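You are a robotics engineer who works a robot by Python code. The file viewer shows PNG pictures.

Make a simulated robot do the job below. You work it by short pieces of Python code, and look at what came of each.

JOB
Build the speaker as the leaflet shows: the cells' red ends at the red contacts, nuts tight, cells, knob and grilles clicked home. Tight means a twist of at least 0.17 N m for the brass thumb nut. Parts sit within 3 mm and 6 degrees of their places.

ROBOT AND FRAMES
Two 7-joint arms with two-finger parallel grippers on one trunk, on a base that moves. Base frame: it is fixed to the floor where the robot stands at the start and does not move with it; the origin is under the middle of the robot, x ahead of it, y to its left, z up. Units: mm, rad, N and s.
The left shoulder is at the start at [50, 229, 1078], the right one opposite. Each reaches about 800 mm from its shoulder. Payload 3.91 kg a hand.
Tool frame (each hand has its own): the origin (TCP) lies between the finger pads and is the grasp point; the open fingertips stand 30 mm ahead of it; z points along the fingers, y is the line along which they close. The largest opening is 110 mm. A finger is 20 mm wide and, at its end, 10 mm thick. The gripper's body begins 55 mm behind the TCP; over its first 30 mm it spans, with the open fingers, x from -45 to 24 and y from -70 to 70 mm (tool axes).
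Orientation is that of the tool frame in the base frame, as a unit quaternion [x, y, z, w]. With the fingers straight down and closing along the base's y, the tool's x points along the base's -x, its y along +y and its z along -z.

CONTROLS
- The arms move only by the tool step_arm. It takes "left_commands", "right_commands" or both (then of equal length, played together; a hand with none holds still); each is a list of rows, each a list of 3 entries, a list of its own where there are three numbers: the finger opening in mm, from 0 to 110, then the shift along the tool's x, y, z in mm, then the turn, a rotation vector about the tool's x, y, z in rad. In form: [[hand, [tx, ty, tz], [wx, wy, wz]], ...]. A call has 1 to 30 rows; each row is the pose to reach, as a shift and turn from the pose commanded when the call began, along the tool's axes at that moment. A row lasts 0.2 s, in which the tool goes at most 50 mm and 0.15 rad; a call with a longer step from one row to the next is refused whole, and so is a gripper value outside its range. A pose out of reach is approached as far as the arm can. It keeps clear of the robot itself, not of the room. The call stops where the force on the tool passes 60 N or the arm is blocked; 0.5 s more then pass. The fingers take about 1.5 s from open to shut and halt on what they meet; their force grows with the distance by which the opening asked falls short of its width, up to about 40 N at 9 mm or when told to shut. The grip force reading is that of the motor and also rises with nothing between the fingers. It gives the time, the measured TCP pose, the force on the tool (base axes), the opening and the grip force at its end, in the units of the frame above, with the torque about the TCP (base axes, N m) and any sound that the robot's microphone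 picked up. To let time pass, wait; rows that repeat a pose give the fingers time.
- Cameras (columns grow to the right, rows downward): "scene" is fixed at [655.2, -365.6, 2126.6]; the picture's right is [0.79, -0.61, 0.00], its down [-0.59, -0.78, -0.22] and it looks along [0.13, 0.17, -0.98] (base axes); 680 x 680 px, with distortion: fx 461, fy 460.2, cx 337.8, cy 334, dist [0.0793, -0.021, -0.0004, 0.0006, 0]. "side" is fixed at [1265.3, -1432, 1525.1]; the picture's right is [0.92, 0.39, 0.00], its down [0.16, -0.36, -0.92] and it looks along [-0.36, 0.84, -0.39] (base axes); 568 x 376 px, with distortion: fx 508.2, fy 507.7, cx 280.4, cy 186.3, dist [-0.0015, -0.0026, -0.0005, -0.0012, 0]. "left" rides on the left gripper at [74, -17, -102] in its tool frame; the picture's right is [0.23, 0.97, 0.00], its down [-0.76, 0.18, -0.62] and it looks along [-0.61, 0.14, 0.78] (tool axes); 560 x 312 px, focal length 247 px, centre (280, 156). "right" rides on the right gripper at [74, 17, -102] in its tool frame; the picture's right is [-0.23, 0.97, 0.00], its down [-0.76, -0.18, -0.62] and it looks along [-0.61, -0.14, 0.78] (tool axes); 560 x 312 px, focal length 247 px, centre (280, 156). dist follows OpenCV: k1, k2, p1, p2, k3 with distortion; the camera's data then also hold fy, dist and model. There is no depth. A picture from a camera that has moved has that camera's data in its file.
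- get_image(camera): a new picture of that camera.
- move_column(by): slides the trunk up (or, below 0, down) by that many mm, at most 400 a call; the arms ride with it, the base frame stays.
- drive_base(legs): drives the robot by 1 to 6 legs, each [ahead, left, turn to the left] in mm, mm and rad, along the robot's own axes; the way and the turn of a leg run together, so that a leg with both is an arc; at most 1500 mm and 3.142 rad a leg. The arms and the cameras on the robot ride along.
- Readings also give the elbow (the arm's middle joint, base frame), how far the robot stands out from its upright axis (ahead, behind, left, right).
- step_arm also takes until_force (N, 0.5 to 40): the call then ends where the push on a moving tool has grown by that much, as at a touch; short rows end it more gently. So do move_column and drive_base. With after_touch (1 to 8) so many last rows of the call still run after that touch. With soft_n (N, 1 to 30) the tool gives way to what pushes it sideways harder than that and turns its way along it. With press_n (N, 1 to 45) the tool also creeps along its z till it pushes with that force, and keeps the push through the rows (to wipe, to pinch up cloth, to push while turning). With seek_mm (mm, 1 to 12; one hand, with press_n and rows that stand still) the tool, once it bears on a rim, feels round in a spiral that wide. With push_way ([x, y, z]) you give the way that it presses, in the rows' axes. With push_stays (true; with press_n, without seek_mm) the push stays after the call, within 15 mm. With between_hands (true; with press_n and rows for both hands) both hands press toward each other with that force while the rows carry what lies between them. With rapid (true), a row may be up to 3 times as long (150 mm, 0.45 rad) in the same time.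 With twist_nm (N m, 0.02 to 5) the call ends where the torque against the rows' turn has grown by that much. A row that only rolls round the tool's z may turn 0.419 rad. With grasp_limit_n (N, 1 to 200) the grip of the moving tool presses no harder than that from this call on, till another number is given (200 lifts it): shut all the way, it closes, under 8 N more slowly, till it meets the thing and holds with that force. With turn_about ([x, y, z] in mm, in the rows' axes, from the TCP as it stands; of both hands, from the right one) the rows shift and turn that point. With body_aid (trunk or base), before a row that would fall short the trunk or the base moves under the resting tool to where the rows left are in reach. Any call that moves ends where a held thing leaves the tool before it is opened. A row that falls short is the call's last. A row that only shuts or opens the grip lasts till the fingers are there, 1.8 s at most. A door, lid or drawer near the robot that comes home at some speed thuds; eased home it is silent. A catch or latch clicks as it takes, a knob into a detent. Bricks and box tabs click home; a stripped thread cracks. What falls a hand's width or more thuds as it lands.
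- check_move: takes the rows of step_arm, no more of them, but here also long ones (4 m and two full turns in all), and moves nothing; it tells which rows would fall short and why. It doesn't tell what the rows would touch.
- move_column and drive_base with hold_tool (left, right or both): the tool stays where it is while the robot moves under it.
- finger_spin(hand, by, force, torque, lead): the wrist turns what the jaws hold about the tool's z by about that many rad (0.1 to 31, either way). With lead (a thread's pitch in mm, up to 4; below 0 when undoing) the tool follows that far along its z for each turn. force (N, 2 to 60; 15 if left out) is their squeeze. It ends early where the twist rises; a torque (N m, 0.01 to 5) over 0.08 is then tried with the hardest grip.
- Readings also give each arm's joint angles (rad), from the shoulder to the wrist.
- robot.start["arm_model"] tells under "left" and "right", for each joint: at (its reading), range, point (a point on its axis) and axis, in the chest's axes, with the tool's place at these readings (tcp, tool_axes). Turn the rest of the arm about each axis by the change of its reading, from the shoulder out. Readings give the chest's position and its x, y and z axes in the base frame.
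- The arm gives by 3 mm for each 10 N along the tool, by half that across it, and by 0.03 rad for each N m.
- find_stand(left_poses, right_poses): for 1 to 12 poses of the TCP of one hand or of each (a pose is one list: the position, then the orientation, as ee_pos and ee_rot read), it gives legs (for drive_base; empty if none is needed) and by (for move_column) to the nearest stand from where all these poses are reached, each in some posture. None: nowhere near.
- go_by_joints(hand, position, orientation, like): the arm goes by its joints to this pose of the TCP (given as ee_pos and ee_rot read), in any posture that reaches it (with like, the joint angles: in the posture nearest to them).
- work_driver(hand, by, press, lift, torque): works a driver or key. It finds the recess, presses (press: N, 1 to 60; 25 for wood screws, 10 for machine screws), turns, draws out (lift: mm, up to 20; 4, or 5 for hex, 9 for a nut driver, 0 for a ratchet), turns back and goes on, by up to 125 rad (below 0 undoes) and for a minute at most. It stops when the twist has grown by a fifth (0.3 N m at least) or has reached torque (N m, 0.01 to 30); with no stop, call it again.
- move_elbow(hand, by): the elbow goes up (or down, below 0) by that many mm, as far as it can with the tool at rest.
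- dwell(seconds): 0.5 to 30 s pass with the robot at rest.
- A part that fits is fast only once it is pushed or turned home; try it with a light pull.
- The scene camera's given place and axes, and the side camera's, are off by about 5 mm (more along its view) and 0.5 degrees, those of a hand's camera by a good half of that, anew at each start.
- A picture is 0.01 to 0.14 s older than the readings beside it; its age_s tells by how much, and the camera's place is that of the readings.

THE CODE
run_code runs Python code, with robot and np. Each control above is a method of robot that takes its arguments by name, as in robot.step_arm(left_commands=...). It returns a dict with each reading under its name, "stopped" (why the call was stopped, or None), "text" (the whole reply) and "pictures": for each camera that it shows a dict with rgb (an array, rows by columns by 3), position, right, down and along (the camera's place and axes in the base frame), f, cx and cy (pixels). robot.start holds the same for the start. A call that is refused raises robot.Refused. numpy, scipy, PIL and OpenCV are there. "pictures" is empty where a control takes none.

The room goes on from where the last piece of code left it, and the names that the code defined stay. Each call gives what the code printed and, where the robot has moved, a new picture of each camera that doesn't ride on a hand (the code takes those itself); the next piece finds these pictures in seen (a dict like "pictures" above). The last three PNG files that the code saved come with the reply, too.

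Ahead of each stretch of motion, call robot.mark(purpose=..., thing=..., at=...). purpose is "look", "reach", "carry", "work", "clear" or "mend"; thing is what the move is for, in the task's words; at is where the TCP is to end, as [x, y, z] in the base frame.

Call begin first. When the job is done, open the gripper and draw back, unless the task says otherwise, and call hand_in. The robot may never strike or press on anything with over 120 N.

Request:
begin()

```text
The code runs in /workdir/runs/start0.
time_s: 0.0
left_ee_pos: [311.9, 163.8, 1152.3]
left_ee_rot: [-0.001, 1.0, -0.001, 0.0]
left_force: [-0.5, 0.0, -0.5]
left_ft_torque: [0.0, -0.02, -0.02]
left_opening: 109.8
left_grip_force: 0.1
left_joint angles: [2.087, 0.742, -1.239, 1.941, -0.909, 2.011, -1.721]
left_elbow: [258.4, 424.2, 1202.0]
right_ee_pos: [320.4, -149.3, 1185.8]
right_ee_rot: [0.0, 1.0, 0.0, 0.0]
right_force: [0.8, 0.7, 0.0]
right_ft_torque: [-0.02, 0.0, -0.02]
right_opening: 109.7
right_grip_force: 0.0
right_joint angles: [2.224, 0.668, -1.337, 1.803, -0.86, 2.011, -1.778]
right_elbow: [249.3, -406.0, 1237.5]
trunk travel left (down, up): [-298.0, 205.0]
robot x, y, heading: [2.6, 0.4, -0.002]
stands out: [365.0, 295.0, 491.0, 471.0]
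chest position: [0.8, -0.4, 1078.5]
chest axes: [[1.0, 0.0, 0.0], [0.0, 1.0, 0.0], [0.0, 0.0, 1.0]]
at 0 s; pictures: scene, side
```

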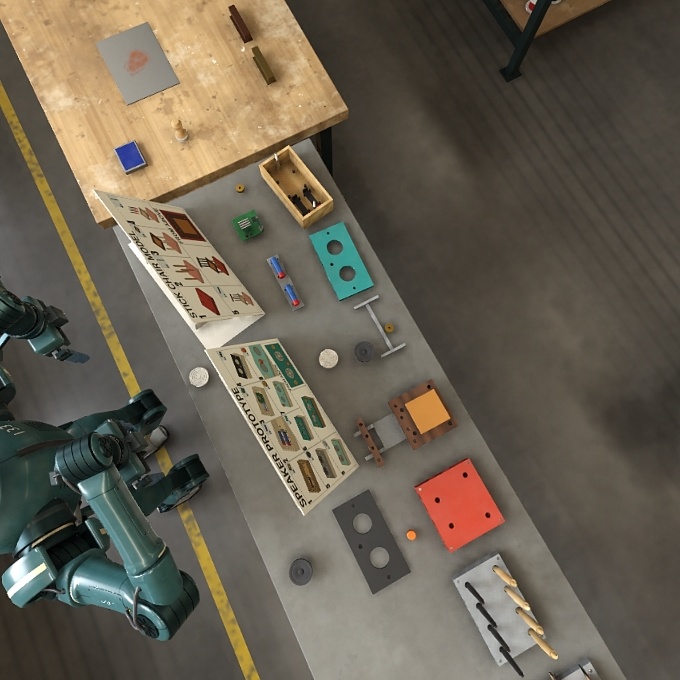

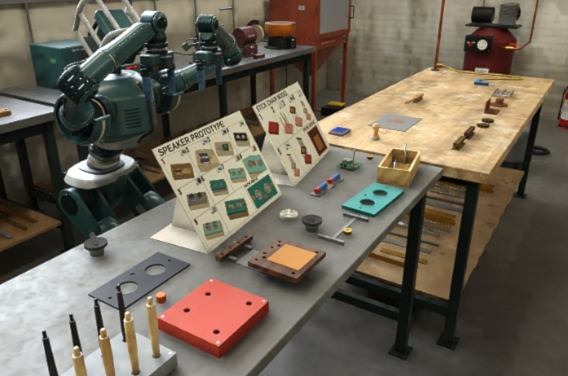

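```python
from PIL import Image
import cv2
print(robot.start.keys())
P=robot.start['pictures']
for k,v in P.items():
    print(k,{a:(b if a!='rgb' else b.shape) for a,b in v.items()})
print(robot.start['arm_model'])
def crop(p,box,s,name):
    im=Image.fromarray(p['rgb'] if isinstance(p,dict) else p).crop(box)
    im=im.resize((int(im.width*s),int(im.height*s)),Image.LANCZOS); im.save(name)
crop(P['side'],(140,100,300,260),6,'a.png')
crop(P['scene'],(190,320,380,530),5,'b.png')
crop(P['scene'],(210,130,420,390),4,'c.png')
```

```text
dict_keys(['stopped', 'text', 'time_s', 'left_ee_pos', 'left_ee_rot', 'left_force', 'left_ft_torque', 'left_opening', 'left_grip_force', 'left_joint angles', 'left_elbow', 'right_ee_pos', 'right_ee_rot', 'right_force', 'right_ft_torque', 'right_opening', 'right_grip_force', 'right_joint angles', 'right_elbow', 'trunk travel left (down, up)', 'robot x, y, heading', 'stands out', 'chest position', 'chest axes', 'pictures', 'arm_model'])
scene {'position': array([ 655.2, -365.6, 2126.6]), 'right': array([ 0.7949, -0.6068,  0.    ]), 'down': array([-0.5922, -0.7758, -0.2176]), 'along': array([ 0.132,  0.173, -0.976]), 'f': 461.0, 'cx': 337.8, 'cy': 334.0, 'fy': 460.2, 'dist': array([ 0.0793, -0.021 , -0.0004,  0.0006,  0.    ]), 'model': 'radial', 'age_s': 0.022, 'rgb': (680, 680, 3)}
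right {'position': array([ 246.2, -132.5, 1289.6]), 'right': array([2.277e-01, 9.737e-01, 7.000e-04]), 'down': array([ 0.7613, -0.1785,  0.6232]), 'along': array([ 0.6069, -0.1414, -0.782 ]), 'f': 246.7, 'cx': 280.0, 'cy': 156.0, 'age_s': 0.024, 'rgb': (312, 560, 3)}
left {'position': array([ 239.7,  145.8, 1255.7]), 'right': array([-0.2299,  0.9732, -0.0014]), 'down': array([0.7614, 0.1807, 0.6225]), 'along': array([ 0.6061,  0.1421, -0.7826]), 'f': 246.7, 'cx': 280.0, 'cy': 156.0, 'age_s': 0.044, 'rgb': (312, 560, 3)}
side {'position': array([ 1265.3, -1432. ,  1525.1]), 'right': array([0.9195, 0.3932, 0.    ]), 'down': array([ 0.1551, -0.3626, -0.9189]), 'along': array([-0.3613,  0.8449, -0.3944]), 'f': 508.2, 'cx': 280.4, 'cy': 186.3, 'fy': 507.7, 'dist': array([-0.0015, -0.0026, -0.0005, -0.0012,  0.    ]), 'model': 'radial', 'age_s': 0.024, 'rgb': (376, 568, 3)}
{'left': {'at': [2.08706, 0.74107, -1.23953, 1.93993, -0.90949, 2.00992, -1.7202], 'range': [[-1.15192, 2.96706], [-0.40143, 2.56563], [-2.56563, 2.56563], [0.03491, 2.51327], [-2.86234, 2.86234], [-2.00713, 2.00713], [-3.00197, 3.00197]], 'point': [[50.0, 164.6, 0.0], [50.0, 229.0, 0.0], [109.7, 291.8, 33.9], [256.8, 424.3, 124.9], [284.7, 346.0, 176.9], [312.5, 163.6, 263.9], [312.5, 163.5, 208.9]], 'axis': [[0.0, -1.0, 0.0], [-0.4937, 0.0, 0.8696], [-0.6416, -0.6751, -0.3642], [0.6578, -0.24, -0.7139], [-0.1364, 0.8942, -0.4263], [0.9886, 0.1508, -0.0001], [-0.0001, 0.0013, 1.0]], 'slides': [False, False, False, False, False, False, False], 'tcp': [312.5, 163.4, 73.9], 'tool_axes': [[-1.0, -0.0019, -0.0001], [-0.0019, 1.0, -0.0013], [0.0001, -0.0013, -1.0]]}, 'right': {'at': [2.22355, 0.66829, -1.33779, 1.80293, -0.8601, 2.00992, -1.77779], 'range': [[-1.15192, 2.96706], [-0.40143, 2.56563], [-2.56563, 2.56563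], [0.03491, 2.51327], [-2.86234, 2.86234], [-2.00713, 2.00713], [-3.00197, 3.00197]], 'point': [[50.0, -164.6, 0.0], [50.0, -229.0, 0.0], [108.0, -286.6, 44.3], [250.1, -405.8, 158.8], [281.6, -329.3, 211.4], [319.6, -148.6, 298.2], [319.6, -148.6, 243.2]], 'axis': [[0.0, -1.0, 0.0], [0.6074, 0.0, -0.7944], [0.6235, -0.6196, 0.4768], [-0.7047, -0.1813, 0.686], [0.1861, 0.8858, 0.4252], [-0.9786, 0.2056, 0.0001], [-0.0001, 0.0, -1.0]], 'slides': [False, False, False, False, False, False, False], 'tcp': [319.6, -148.6, 108.2], 'tool_axes': [[-1.0, 0.0, 0.0001], [0.0, 1.0, 0.0], [-0.0001, 0.0, -1.0]]}}
at 0 s; pictures: a.png, b.png, c.png
```

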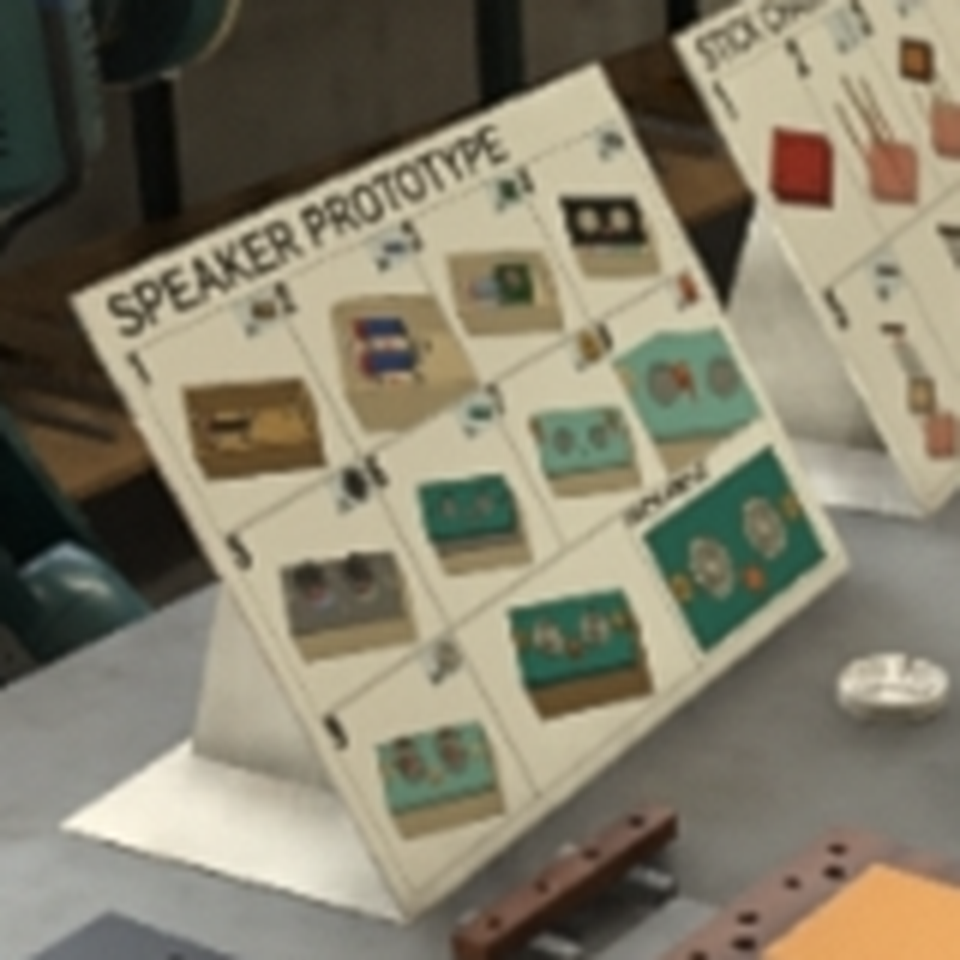

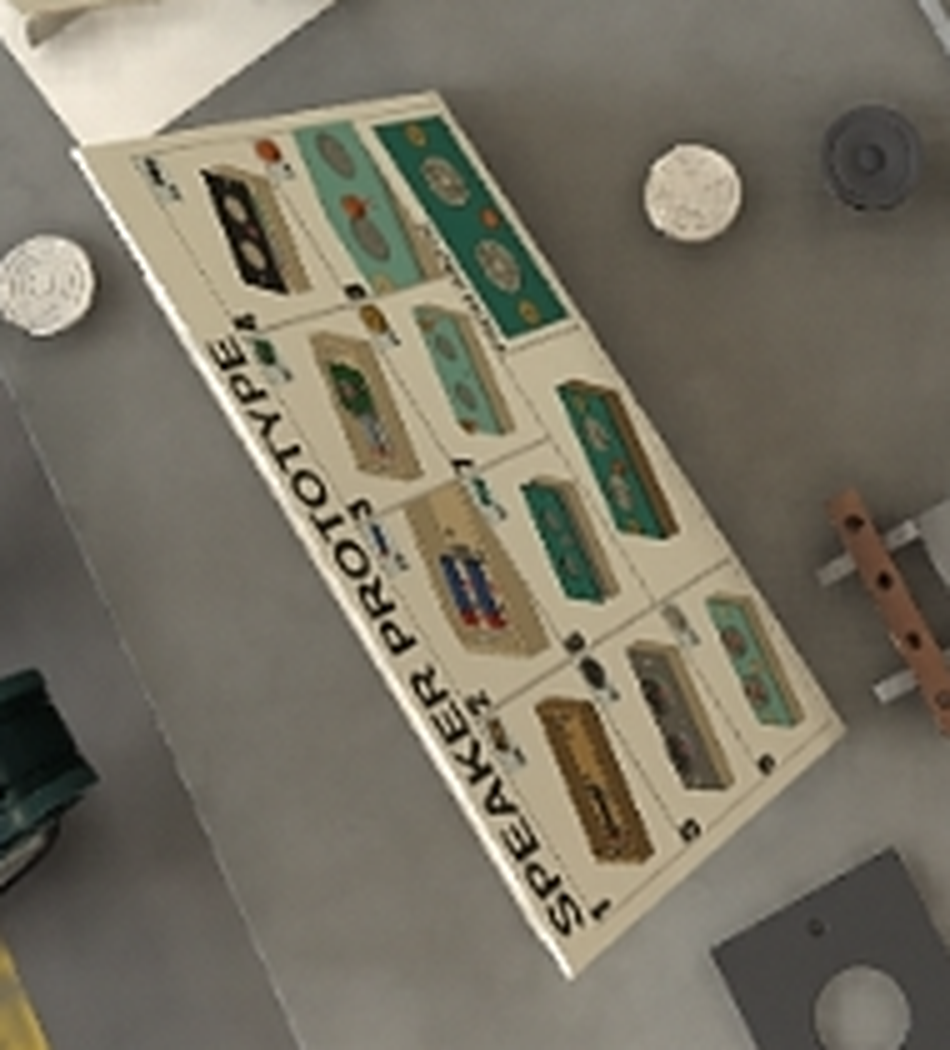

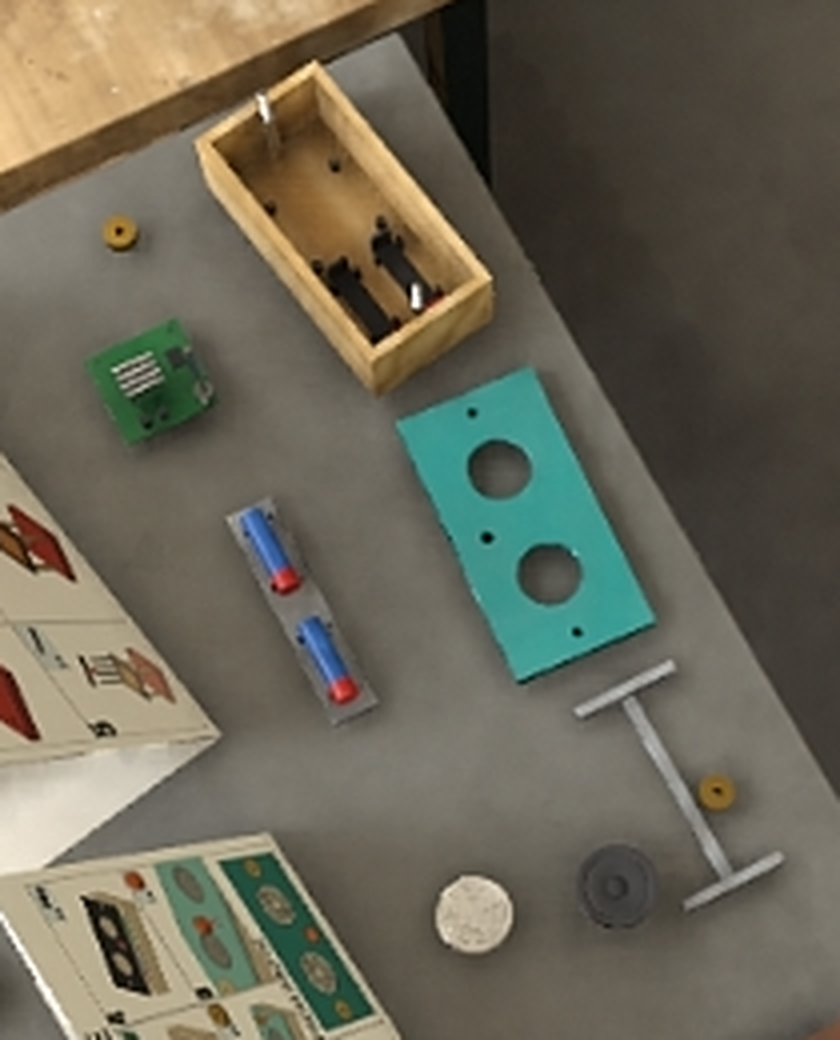

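```python
from scipy.spatial.transform import Rotation as Rot
from scipy.optimize import least_squares
np.set_printoptions(precision=3,suppress=True,linewidth=160)
def Kd(p):
    K=np.array([[p['f'],0,p['cx']],[0,p.get('fy',p['f']),p['cy']],[0,0,1.]])
    d=np.array(p.get('dist',np.zeros(5)),float)
    return K,d
def Rc(p):
    M=np.array([p['right'],p['down'],p['along']],float)
    U,_,Vt=np.linalg.svd(M); return U@Vt
def ray(p,uv):
    K,d=Kd(p)
    n=cv2.undistortPoints(np.array(uv,float).reshape(1,1,2),K,d).ravel()
    v=Rc(p).T@np.array([n[0],n[1],1.]); return np.array(p['position'],float),v/np.linalg.norm(v)
def proj(p,X):
    K,d=Kd(p); X=np.array(X,float).reshape(-1,3)
    Xc=(X-np.array(p['position']))@Rc(p).T
    uv,_=cv2.projectPoints(Xc,np.zeros(3),np.zeros(3),K,d); return uv.reshape(-1,2)
def onz(p,uv,z):
    o,v=ray(p,uv); return o+v*(z-o[2])/v[2]
def tri(obs):
    A=np.zeros((3,3));b=np.zeros(3);rs=[]
    for p,uv in obs:
        o,v=ray(p,uv);M=np.eye(3)-np.outer(v,v);A+=M;b+=M@o;rs.append((o,M))
    X=np.linalg.solve(A,b)
    return X,[float(np.linalg.norm(M@(X-o))) for o,M in rs]
P0=P
crop(P['left'],(0,0,560,312),2,'a.png')
crop(P['right'],(0,0,560,312),2,'b.png')
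crop(P['side'],(270,120,450,260),6,'c.png')
for n,a,b in [('knob',(411,535),(161,296)),('tealcorner',(373.5,286),(375,213)),('nutR',(389,328),(348,230)),('nutL',(240,188),(370,155)),('grille',(328,358),(289,213)),('drv',(364,351),(312,219)),('drv2',(301,572),(95,242)),('leaf top R',(304,515),(151.5,149)),('leaf top L',(205,350),(240,110.5)),('leaf bot R',(359,466),(208,253)),('leaf bot L',(277,338),(282,194)),('table corner',(309,138),(443,168))]:
    print(n,tri([(P['scene'],a),(P['side'],b)]))
```

```text
knob (array([ 654.729, -670.6  ,  856.418]), [2.6589849147581797, 2.658984914758222])
tealcorner (array([993.555, -91.518, 864.654]), [0.6369030633312155, 0.6369030633310163])
nutR (array([ 950.097, -215.656,  860.744]), [1.6222201543080033, 1.622220154308039])
nutL (array([862.232, 385.871, 870.512]), [1.9879212642498405, 1.987921264249725])
grille (array([ 760.721, -180.383,  860.51 ]), [2.779002020256278, 2.779002020256463])
drv (array([ 849.383, -227.632,  880.457]), [2.6951259187486256, 2.69512591874871])
drv2 (array([ 385.614, -567.853,  879.469]), [5.396132211671557, 5.396132211671667])
leaf top R (array([ 501.23 , -449.86 , 1109.478]), [5.269087672713904, 5.2690876727139])
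leaf top L (array([ 533.02 ,  -36.994, 1112.093]), [2.7875647857436388, 2.787564785743737])
leaf bot R (array([ 651.412, -460.731,  851.341]), [3.6841189274791697, 3.6841189274792066])
leaf bot L (array([681.498, -46.351, 853.031]), [2.8749757907876385, 2.8749757907875177])
table corner (array([1131.69 ,  406.857,  850.884]), [1.792238987876997, 1.7922389878770475])
at 0 s; pictures: a.png, b.png, c.png
```

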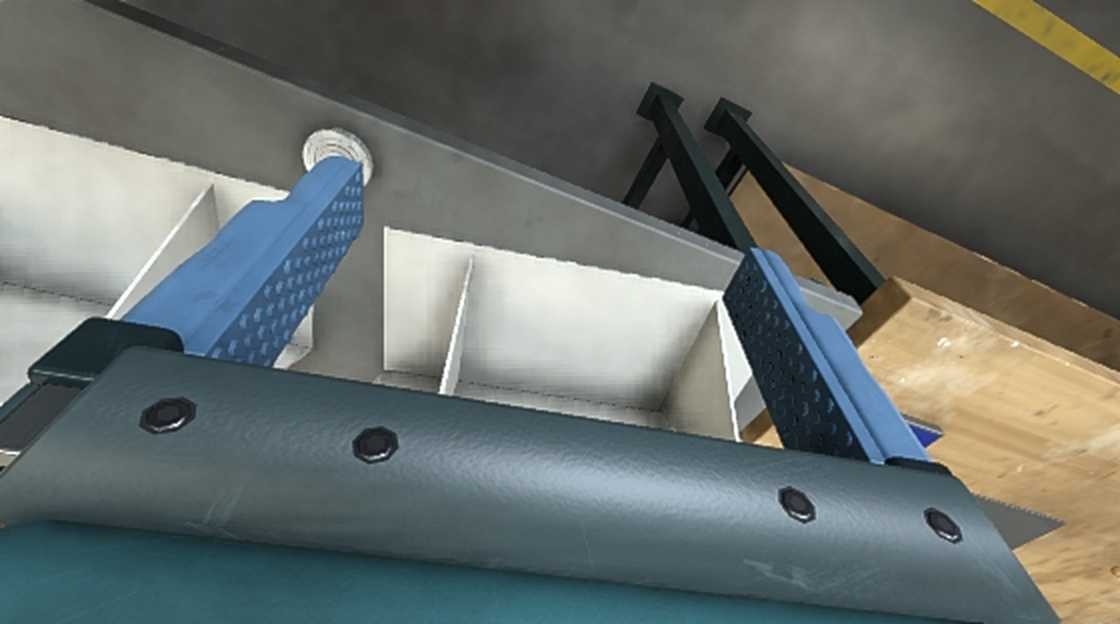

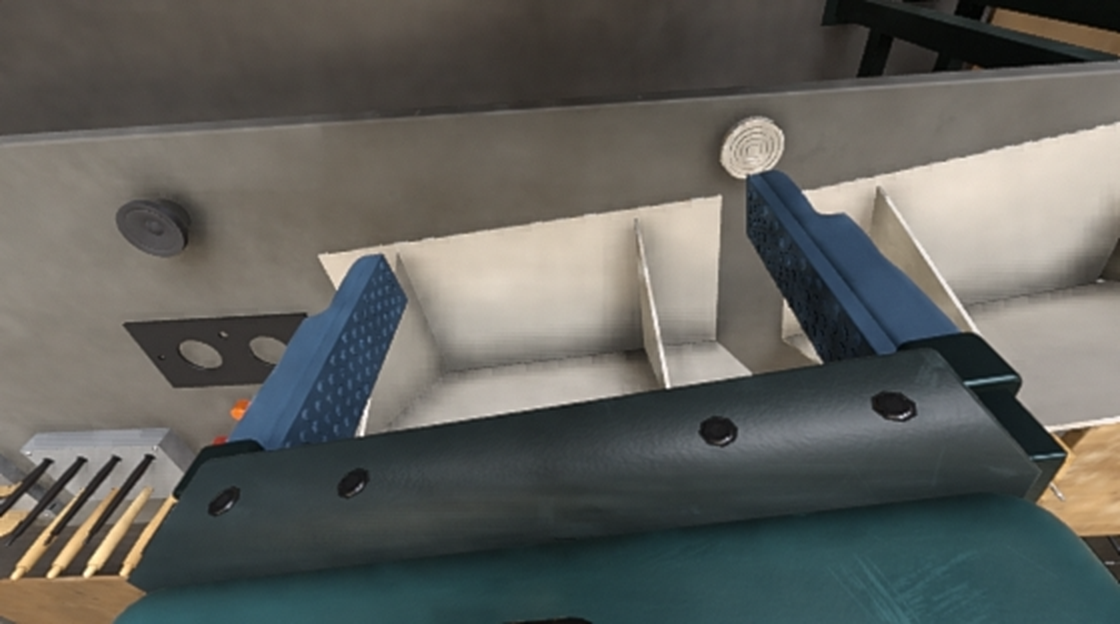

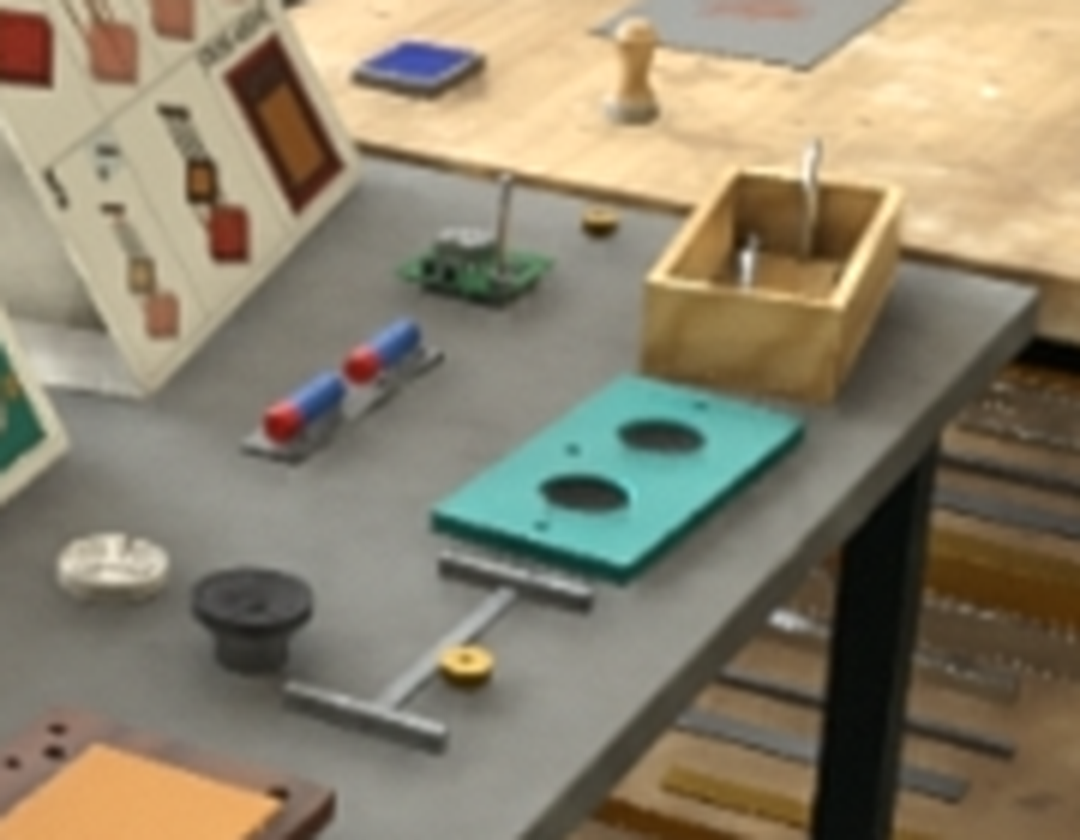

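```python
def ortho(p,x0,x1,y0,y1,z,s,name=None,grid=50):
    # image up = +x, image left = +y
    xs=np.arange(x1,x0,-1/s); ys=np.arange(y1,y0,-1/s)
    Y,X=np.meshgrid(ys,xs)
    pts=np.stack([X,Y,np.full_like(X,z)],-1).reshape(-1,3)
    uv=fproj(p,pts).reshape(len(xs),len(ys),2).astype(np.float32)
    im=cv2.remap(p['rgb'],uv[...,0],uv[...,1],cv2.INTER_CUBIC)
    if grid:
        ov=im.copy()
        for x in np.arange(np.ceil(x0/grid)*grid,x1,grid):
            r=int(round((x1-x)*s)); cv2.line(ov,(0,r),(im.shape[1],r),(255,255,0),1)
        for y in np.arange(np.ceil(y0/grid)*grid,y1,grid):
            c=int(round((y1-y)*s)); cv2.line(ov,(c,0),(c,im.shape[0]),(255,255,0),1)
        im=cv2.addWeighted(ov,0.3,im,0.7,0)
        for x in np.arange(np.ceil(x0/grid)*grid,x1,grid):
            r=int(round((x1-x)*s)); cv2.putText(im,'%d'%x,(2,r-2),0,0.4,(255,255,0),1)
        for y in np.arange(np.ceil(y0/grid)*grid,y1,grid):
            c=int(round((y1-y)*s)); cv2.putText(im,'%d'%y,(c+2,12),0,0.4,(255,255,0),1)
    if name: Image.fromarray(im).save(name)
    return im
def fproj(p,X):
    K,d=Kd(p); Xc=(np.array(X,float).reshape(-1,3)-np.array(p['position']))@Rc(p).T
    zz=np.where(Xc[:,2]>1e-3,Xc[:,2],1e-3)
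    x=Xc[:,0]/zz;y=Xc[:,1]/zz;r2=np.minimum(x*x+y*y,2.0)
    k=1+d[0]*r2+d[1]*r2*r2+d[4]*r2**3
    xd=x*k+2*d[2]*x*y+d[3]*(r2+2*x*x); yd=y*k+d[2]*(r2+2*y*y)+2*d[3]*x*y
    return np.stack([K[0,0]*xd+K[0,2],K[1,1]*yd+K[1,2]],-1)
def avgimg(cam,n=8):
    ims=[robot.get_image(camera=cam)['pictures'][cam] for i in range(n)]
    p=dict(ims[-1]); p['rgb']=np.clip(np.mean([i['rgb'].astype(float) for i in ims],0)+.5,0,255).astype(np.uint8); return p
S0=avgimg('scene',12); D0=avgimg('side',12)
ortho(S0,100,1700,-1300,900,850,0.5,'a.png',100)
def plane(p,O,U,V,w,h,name=None):
    a,b=np.meshgrid(np.linspace(-.03,1.03,w),np.linspace(-.03,1.03,h))
    pts=O+a[...,None]*U+b[...,None]*V
    uv=fproj(p,pts.reshape(-1,3)).reshape(h,w,2).astype(np.float32)
    im=cv2.remap(p['rgb'],uv[...,0],uv[...,1],cv2.INTER_CUBIC)
    if name: Image.fromarray(im).save(name)
    return im
O=np.array([501,-450,1110.]);U=np.array([31,413,0.]);V=np.array([150,-10,-259.])
plane(S0,O,U,V,1240,900,'b.png');plane(D0,O,U,V,1240,900,'c.png')
r=robot.get_image(camera='left');print(r['text'])
```

```text
taken
at 0 s; pictures: a.png, b.png, c.png
```

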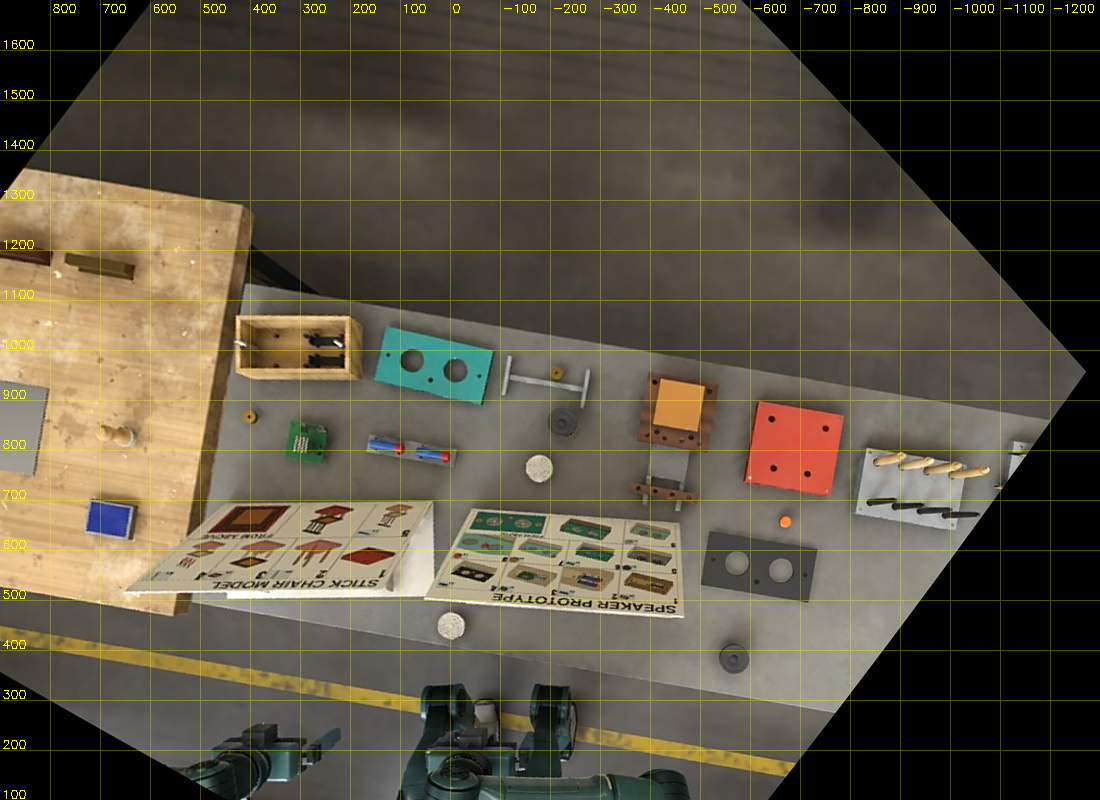

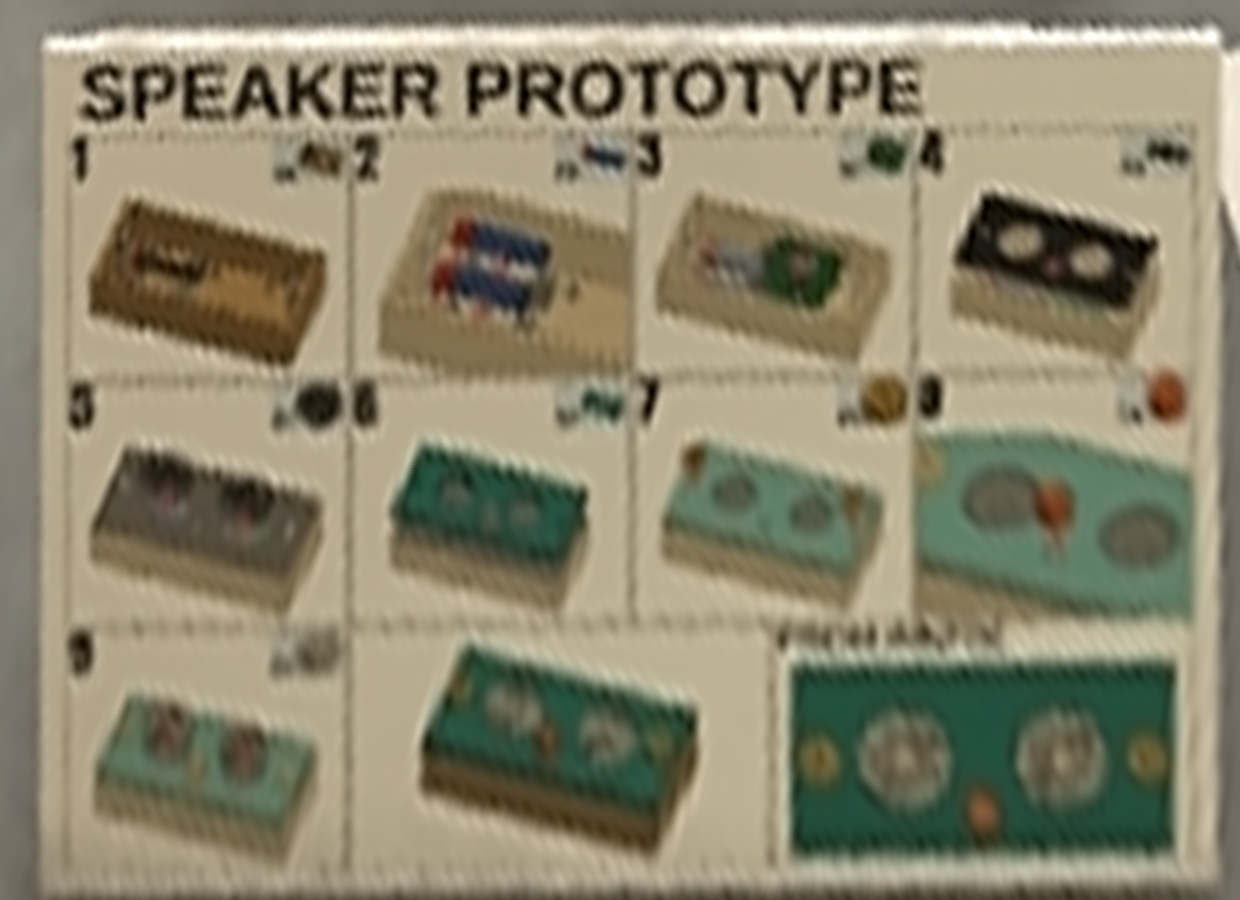

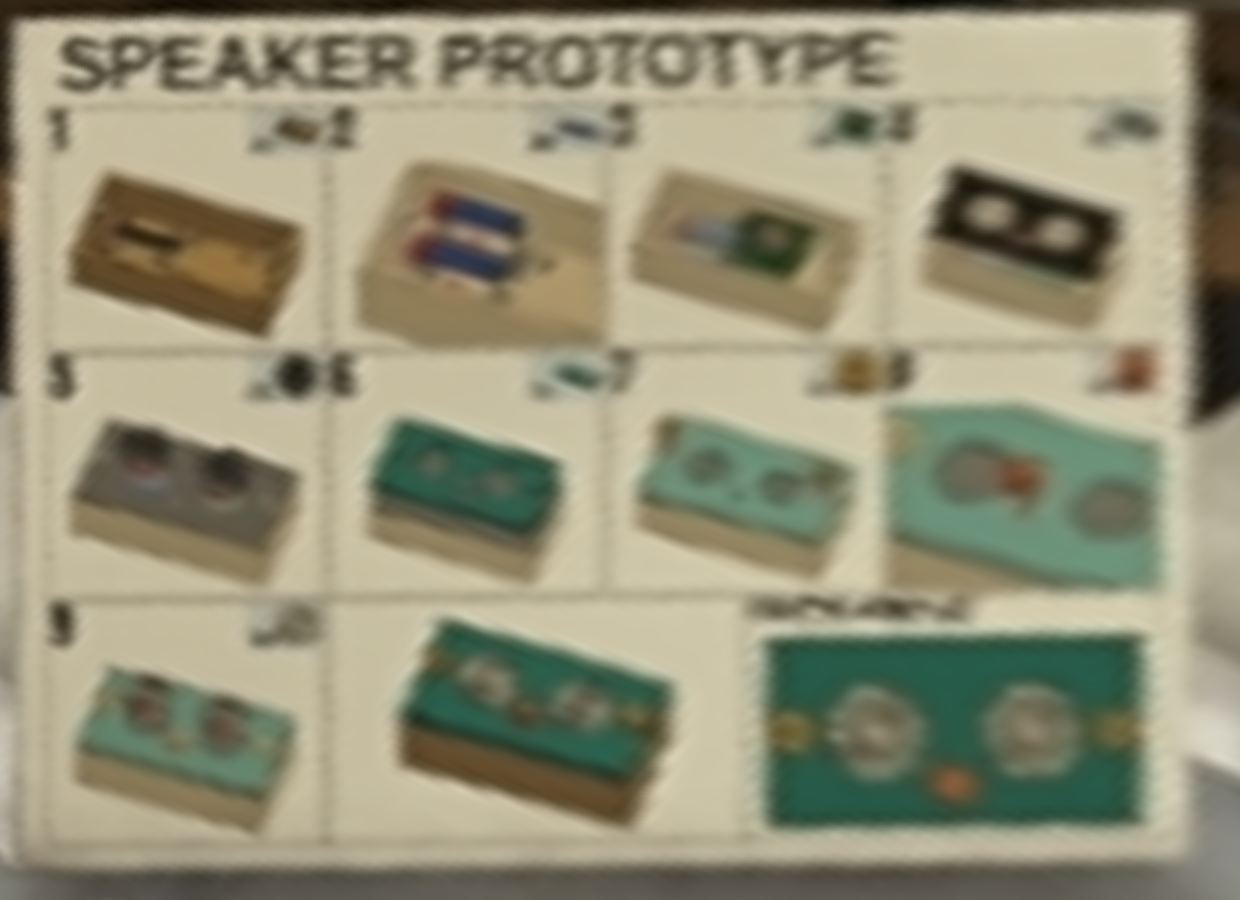

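```python
ortho(S0,-1200,3400,-2600,2600,0,0.2,'a.png',500)
crop(D0,(0,0,568,376),2.5,'b.png')
R0=avgimg('right',4);L0=avgimg('left',4)
ortho(R0,0,1300,-1700,600,850,0.5,'c.png',100)
for uv in [(0,288),(443,168),(222,376),(0,376)]: print(uv,onz(D0,uv,850))
for uv in [(400,352),(450,344),(520,196),(75,250),(568,376),(540,155)]: print(uv,onz(D0,uv,0))
print(onz(S0,(510,75),0))
```

```text
(0, 288) [ 288.685 -783.812  850.   ]
(443, 168) [1130.145  406.594  850.   ]
(222, 376) [ 891.271 -824.363  850.   ]
(0, 376) [ 524.16  -981.476  850.   ]
(400, 352) [1059.407  366.113    0.   ]
(450, 344) [1252.983  503.809    0.   ]
(520, 196) [1547.012 2356.77     0.   ]
(75, 250) [-868.222  484.838    0.   ]
(568, 376) [1717.8    492.119    0.   ]
(540, 155) [1716.504 3393.036    0.   ]
[2498.257  568.79     0.   ]
at 0 s; pictures: a.png, b.png, c.png
```

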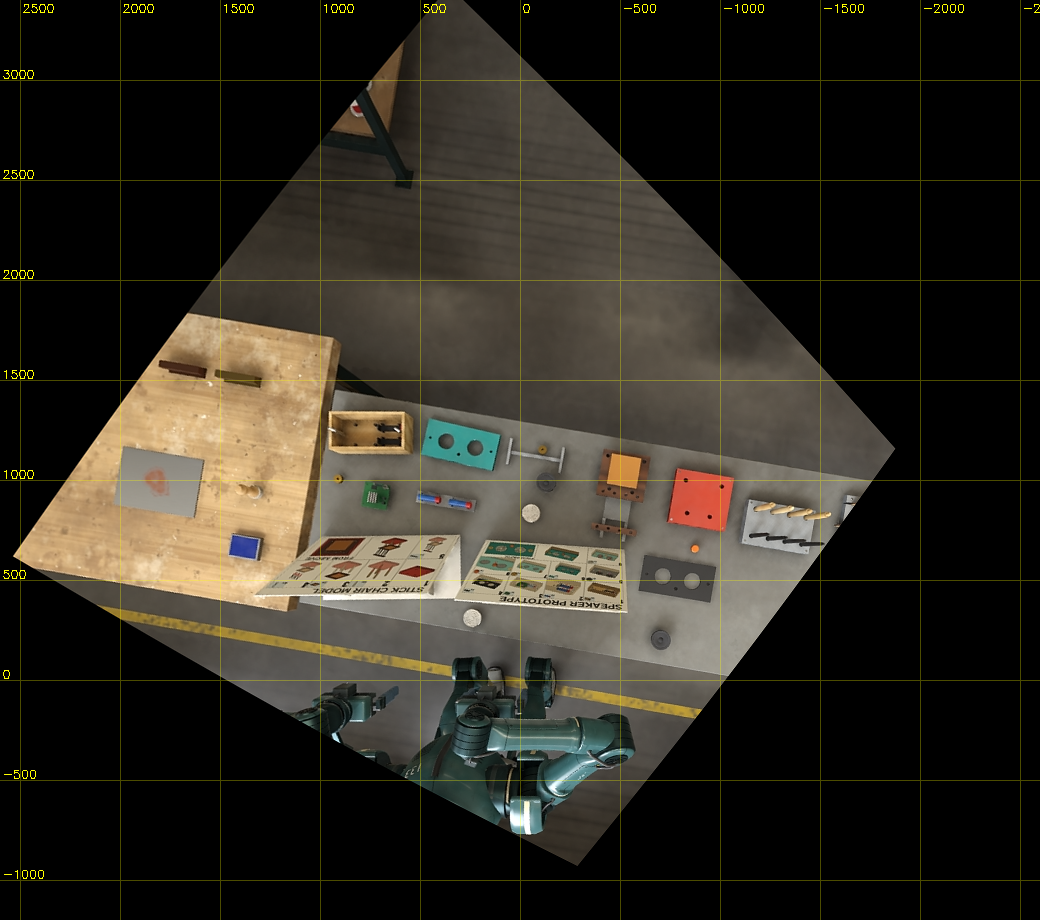

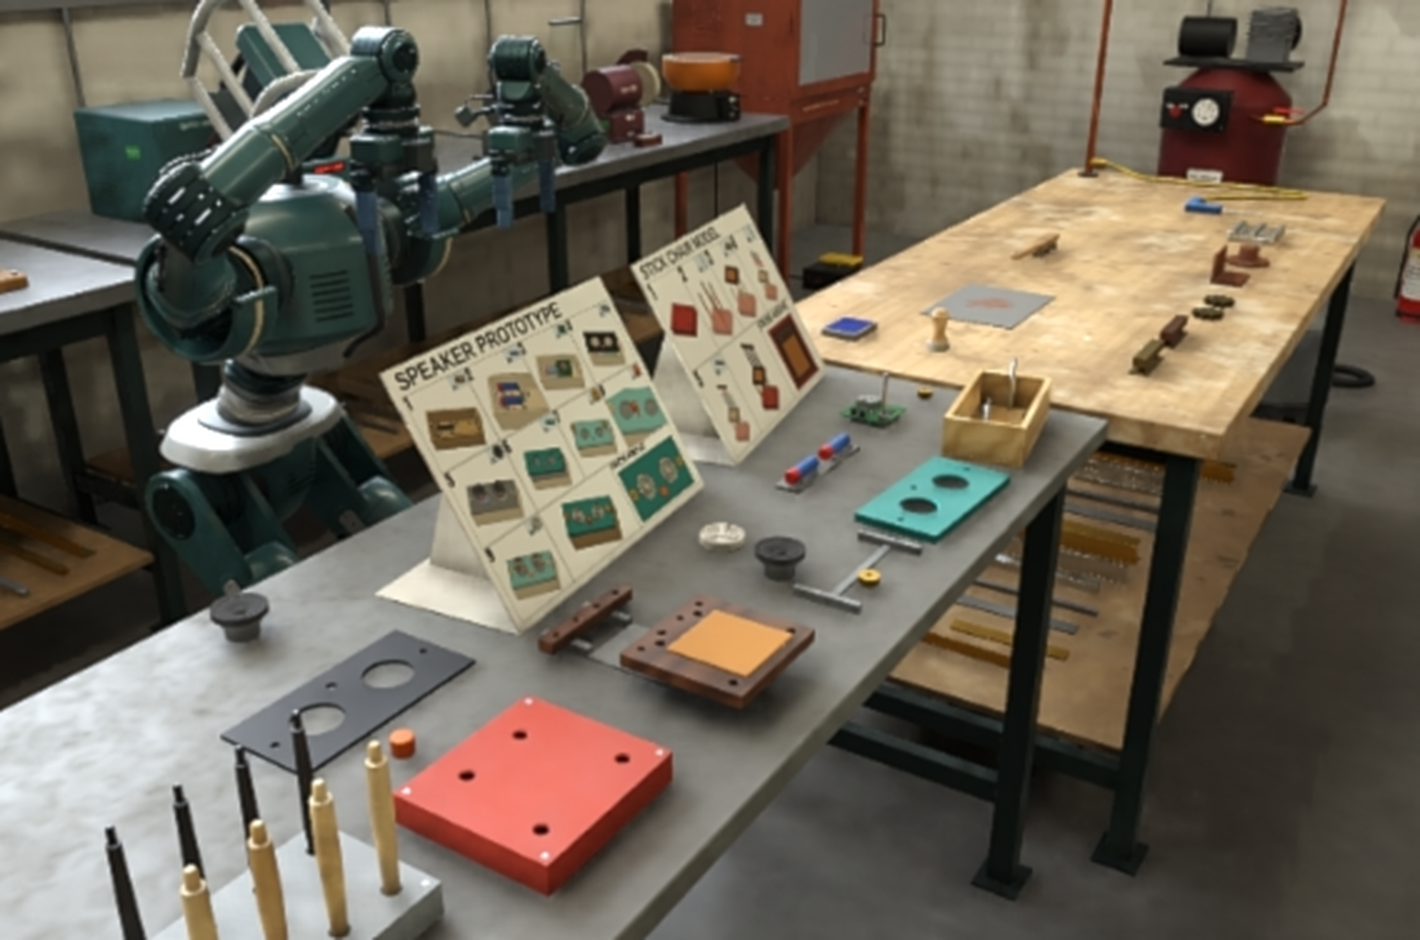

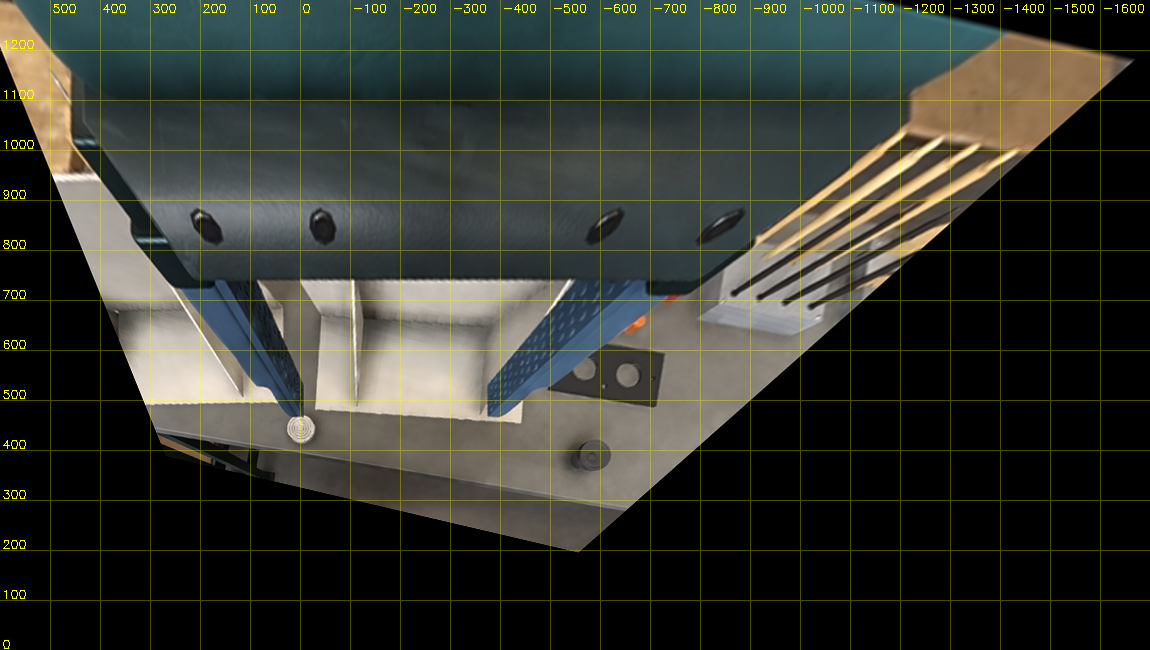

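```python
from scipy.spatial.transform import Slerp
from scipy.interpolate import PchipInterpolator
last=dict(robot.start); LOG=[]
def upd(r):
    last.update({k:v for k,v in r.items() if k!='pictures'}); LOG.append({k:v for k,v in r.items() if k!='pictures'}); return r
def pose(h): return np.array(last[h+'_ee_pos'],float),Rot.from_quat(last[h+'_ee_rot'])
def RD(yaw,pitch=0):
    return Rot.from_euler('z',yaw,degrees=True)*Rot.from_quat([0,1,0,0])*Rot.from_euler('y',-pitch,degrees=True)
def rel(h,p,R,op,start=None):
    p0,R0_=start if start else pose(h)
    return [float(op),[float(a) for a in R0_.inv().apply(np.array(p,float)-p0)],[float(a) for a in (R0_.inv()*R).as_rotvec()]]
def pl(p,R): return [float(a) for a in p]+[float(a) for a in R.as_quat()]
print(tri([(S0,(199,377)),(R0,(376,73.5)),(L0,(168.5,78))]))
print(tri([(S0,(301,572)),(R0,(75.5,113.5)),(D0,(95.5,242.5))]))
print(robot.check_move(left_commands=[rel('left',[447,-2,960],RD(0),80),rel('left',[447,-2,882],RD(0),80)])['text'])
print(robot.check_move(right_commands=[rel('right',[330,-520,1120],RD(-85,35),80),rel('right',[385,-568,980],RD(-50),80),rel('right',[385,-568,895],RD(-50),80)])['text'])
r=robot.find_stand(right_poses=[pl([1005,295,900],RD(180))]); print(r)
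r=robot.find_stand(left_poses=[pl([565,-615,882],RD(172))],right_poses=[pl([1000,-100,900],RD(172))]); print(r)
print(L0['position'],R0['position'])
```

```text
(array([444.123,  -1.414, 840.747]), [3.7419314076490404, 3.7575392088787907, 6.255075586972227])
(array([ 382.827, -565.56 ,  873.378]), [5.779423796350647, 3.1728981445335904, 5.429692808955115])
every row is in reach
right hand would fall short: row 1, 2 (row 1: joint 1, 6 at its end (1 is at the shoulder); short by 133.0 mm and 0.576 rad; another posture of the arm reaches the last pose; with body_aid the robot looks for a place from which the rows are in reach)
{'stopped': None, 'text': 'legs: [[225.0, 300.0, 0.0], [0.0, 0.0, 1.047]]\nby: 0.0', 'legs': [[225.0, 300.0, 0.0], [0.0, 0.0, 1.047]], 'by': 0.0, 'pictures': {}}
{'stopped': None, 'text': 'legs: [[1200.0, -375.0, 0.0], [0.0, 0.0, 1.571]]\nby: 0.0', 'legs': [[1200.0, -375.0, 0.0], [0.0, 0.0, 1.571]], 'by': 0.0, 'pictures': {}}
[ 239.7  145.8 1255.7] [ 246.2 -132.5 1289.6]
at 0 s; pictures: scene, side
```

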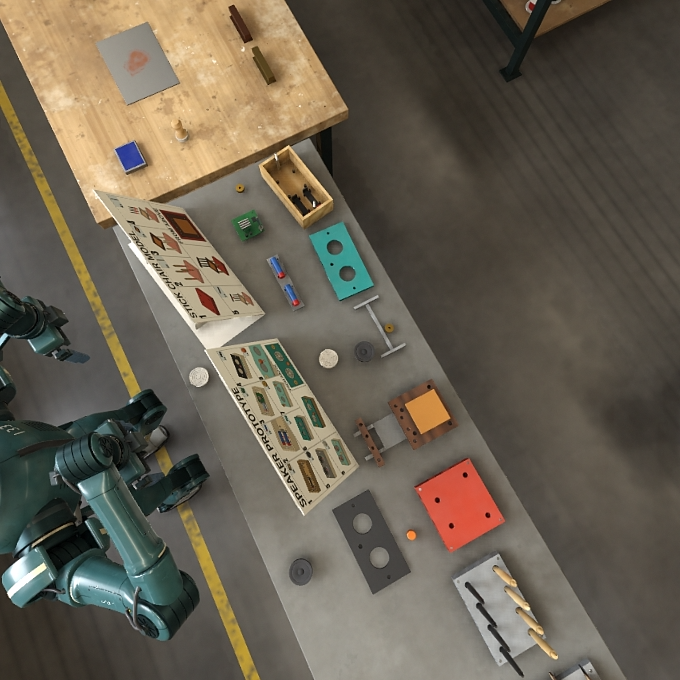

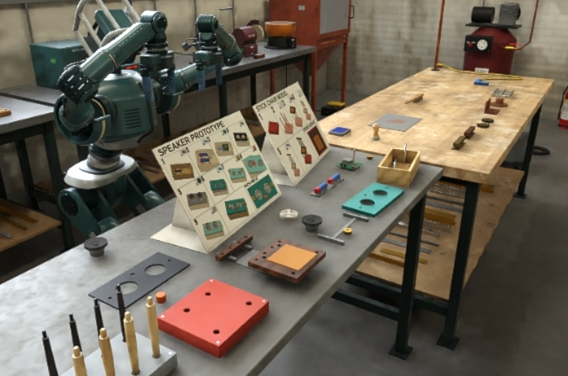

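```python
AM=robot.start['arm_model']
def fk(h,q):
    m=AM[h]; R=np.eye(3); t=np.zeros(3); pts=[]
    for i in range(7):
        a=np.array(m['axis'][i]);a=a/np.linalg.norm(a);p=np.array(m['point'][i])
        pts.append(R@p+t)
        Ri=Rot.from_rotvec(a*(q[i]-m['at'][i])).as_matrix()
        t=R@(p-Ri@p)+t; R=R@Ri
    T=np.array(m['tool_axes']).T
    return R@np.array(m['tcp'])+t, Rot.from_matrix(R@T), np.array(pts)
def chest(): return np.array(last['chest position']),Rot.from_matrix(np.array(last['chest axes']).T)
def ik(h,p,R,q0=None,ch=None):
    c,Rc_=ch if ch else chest()
    pc=Rc_.inv().apply(np.array(p,float)-c); Rr=Rc_.inv()*R
    q0=np.array(q0 if q0 is not None else last[h+'_joint angles']); rg=np.array(AM[h]['range'])
    q0=np.clip(q0,rg[:,0]+1e-3,rg[:,1]-1e-3)
    def f(q):
        a,b,_=fk(h,q); return np.r_[(a-pc),200*(b*Rr.inv()).as_rotvec(),0.5*(q-q0)]
    s=least_squares(f,q0,bounds=(rg[:,0],rg[:,1]))
    return s.x,np.linalg.norm(s.fun[:6]),Rc_.apply(fk(h,s.x)[2][3])+c
def dense(h,wps,start=None,blend=40):
    # wps: list of (pos,Rot,opening); polyline with rounded corners
    p0,R0_=start if start else pose(h)
    Ps=[p0]+[np.array(w[0],float) for w in wps]; Rs=[R0_]+[w[1] for w in wps]
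    seg=[max(np.linalg.norm(Ps[i+1]-Ps[i]),(Rs[i].inv()*Rs[i+1]).magnitude()*333,1e-3) for i in range(len(wps))]
    s=np.r_[0,np.cumsum(seg)]; sl=Slerp(s,Rot.concatenate(Rs)); Ps=np.array(Ps)
    lin=lambda u: np.array([np.interp(u,s,Ps[:,k]) for k in range(3)])
    def at(u):
        u=min(max(u,0),s[-1]); p=lin(u)
        for i in range(1,len(s)-1):
            b=min(blend,seg[i-1]/2,seg[i]/2)
            if abs(u-s[i])<b:
                t=(u-s[i]+b)/(2*b); p=(1-t)**2*lin(s[i]-b)+2*t*(1-t)*Ps[i]+t*t*lin(s[i]+b)
        i=min(max(np.searchsorted(s,u)-1,0),len(wps)-1)
        return p,sl(u),wps[i][2]
    return at,s[-1]
def prof(n):
    k=min(3,n//2); w=np.ones(n)
    for i in range(k):
        w[i]=min(w[i],(i+1)/(k+0.6)); w[-1-i]=min(w[-1-i],(i+0.7)/(k+0.7))
    return np.cumsum(w)/w.sum(),w.max()/w.sum()
def nrows(L,v):
    n=1
    while prof(n)[1]*L>v: n+=1
    return n
def plan(v=40,blend=40,n=None,**hw):
    fs={h:dense(h,w,blend=blend) for h,w in hw.items()}
    n=n or max(nrows(L,v) for _,L in fs.values())
    return {h:[at(u*L) for u in prof(n)[0]] for h,(at,L) in fs.items()}
def show(r,hs=('left','right')):
    print('t',r.get('time_s'),'stopped:',r['stopped'])
    for h in hs:
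        p,R=pose(h); z=R.apply([0,0,1]); x=R.apply([-1,0,0])
        print(' ',h,p,'yaw %.2f'%np.degrees(np.arctan2(x[1],x[0])),'z',z,'F',last[h+'_force'],'T',last[h+'_ft_torque'],'op',last[h+'_opening'],'g',last[h+'_grip_force'],'\n     q',last[h+'_joint angles'],'elb',last[h+'_elbow'])
    known=set(robot.start.keys())
    for k in r:
        if k not in known: print('  *',k,r[k])
    for l in r['text'].split('\n'):
        if l.split(':')[0] not in r: print('  >',l)
def go(v=40,blend=40,n=None,check=False,kw={},**hw):
    T=plan(v,blend,n,**hw); N=len(next(iter(T.values())))
    if check:
        idx=np.unique(np.linspace(0,N-1,min(N,30)).round().astype(int))
        print(N,'rows;',robot.check_move(**{h+'_commands':[rel(h,*T[h][i]) for i in idx] for h in T})['text']); return
    parts=np.array_split(np.arange(N),int(np.ceil(N/30)))
    for pa in parts:
        r=upd(robot.step_arm(**{h+'_commands':[rel(h,*T[h][i]) for i in pa] for h in T},**kw))
        if r['stopped']: break
    show(r,tuple(T)); return r
for p,y,pi in [([385,-620,1080],-75,30),([385,-600,1050],-70,30),([385,-650,1050],-80,35),([330,-680,1060],-85,35),([385,-580,1030],-65,25)]:
    print(p,y,pi,ik('right',p,RD(y,pi)))
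    go(check=True,right=[(p,RD(y,pi),80),([385,-568,970],RD(-50),80),([385,-568,895],RD(-50),80)])
print(ik('left',[447,-2,880],RD(0)))
```

```text
[385, -620, 1080] -75 30 (array([ 2.085,  1.471, -1.596,  1.563, -2.071,  1.914, -1.957]), np.float64(0.0014642102188603605), array([  95.212, -535.899, 1103.031]))
23 rows; every row is in reach
[385, -600, 1050] -70 30 (array([ 2.009,  1.534, -1.586,  1.692, -2.036,  1.845, -1.932]), np.float64(0.0016886792124153924), array([  79.506, -538.464, 1091.597]))
22 rows; every row is in reach
[385, -650, 1050] -80 35 (array([ 2.007,  1.508, -1.627,  1.558, -2.174,  1.812, -1.89 ]), np.float64(0.0016757107290203692), array([  86.897, -537.573, 1094.068]))
25 rows; every row is in reach
[330, -680, 1060] -85 35 (array([ 1.977,  1.624, -1.51 ,  1.586, -2.226,  1.877, -1.95 ]), np.float64(0.001669920280174978), array([  53.494, -540.049, 1080.964]))
26 rows; right hand would fall short: row 8, 9, 10, 11, 12, 13, 14, 15, 16, 17, 18, 19 (row 8: joint 1, 6 at its end (1 is at the shoulder); short by 4.0 mm and 0.017 rad; another posture of the arm reaches the last pose; with body_aid the robot looks for a place from which the rows are in reach)
[385, -580, 1030] -65 25 (array([ 1.982,  1.552, -1.592,  1.725, -1.936,  1.816, -1.958]), np.float64(0.0016823136913029578), array([  74.562, -539.002, 1088.39 ]))
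21 rows; every row is in reach
(array([ 1.617,  0.243, -1.655,  1.576, -1.526,  1.498, -1.812]), np.float64(0.0011725720707247127), array([ 356.26 ,  283.806, 1090.946]))
at 0 s; pictures: scene, side
```

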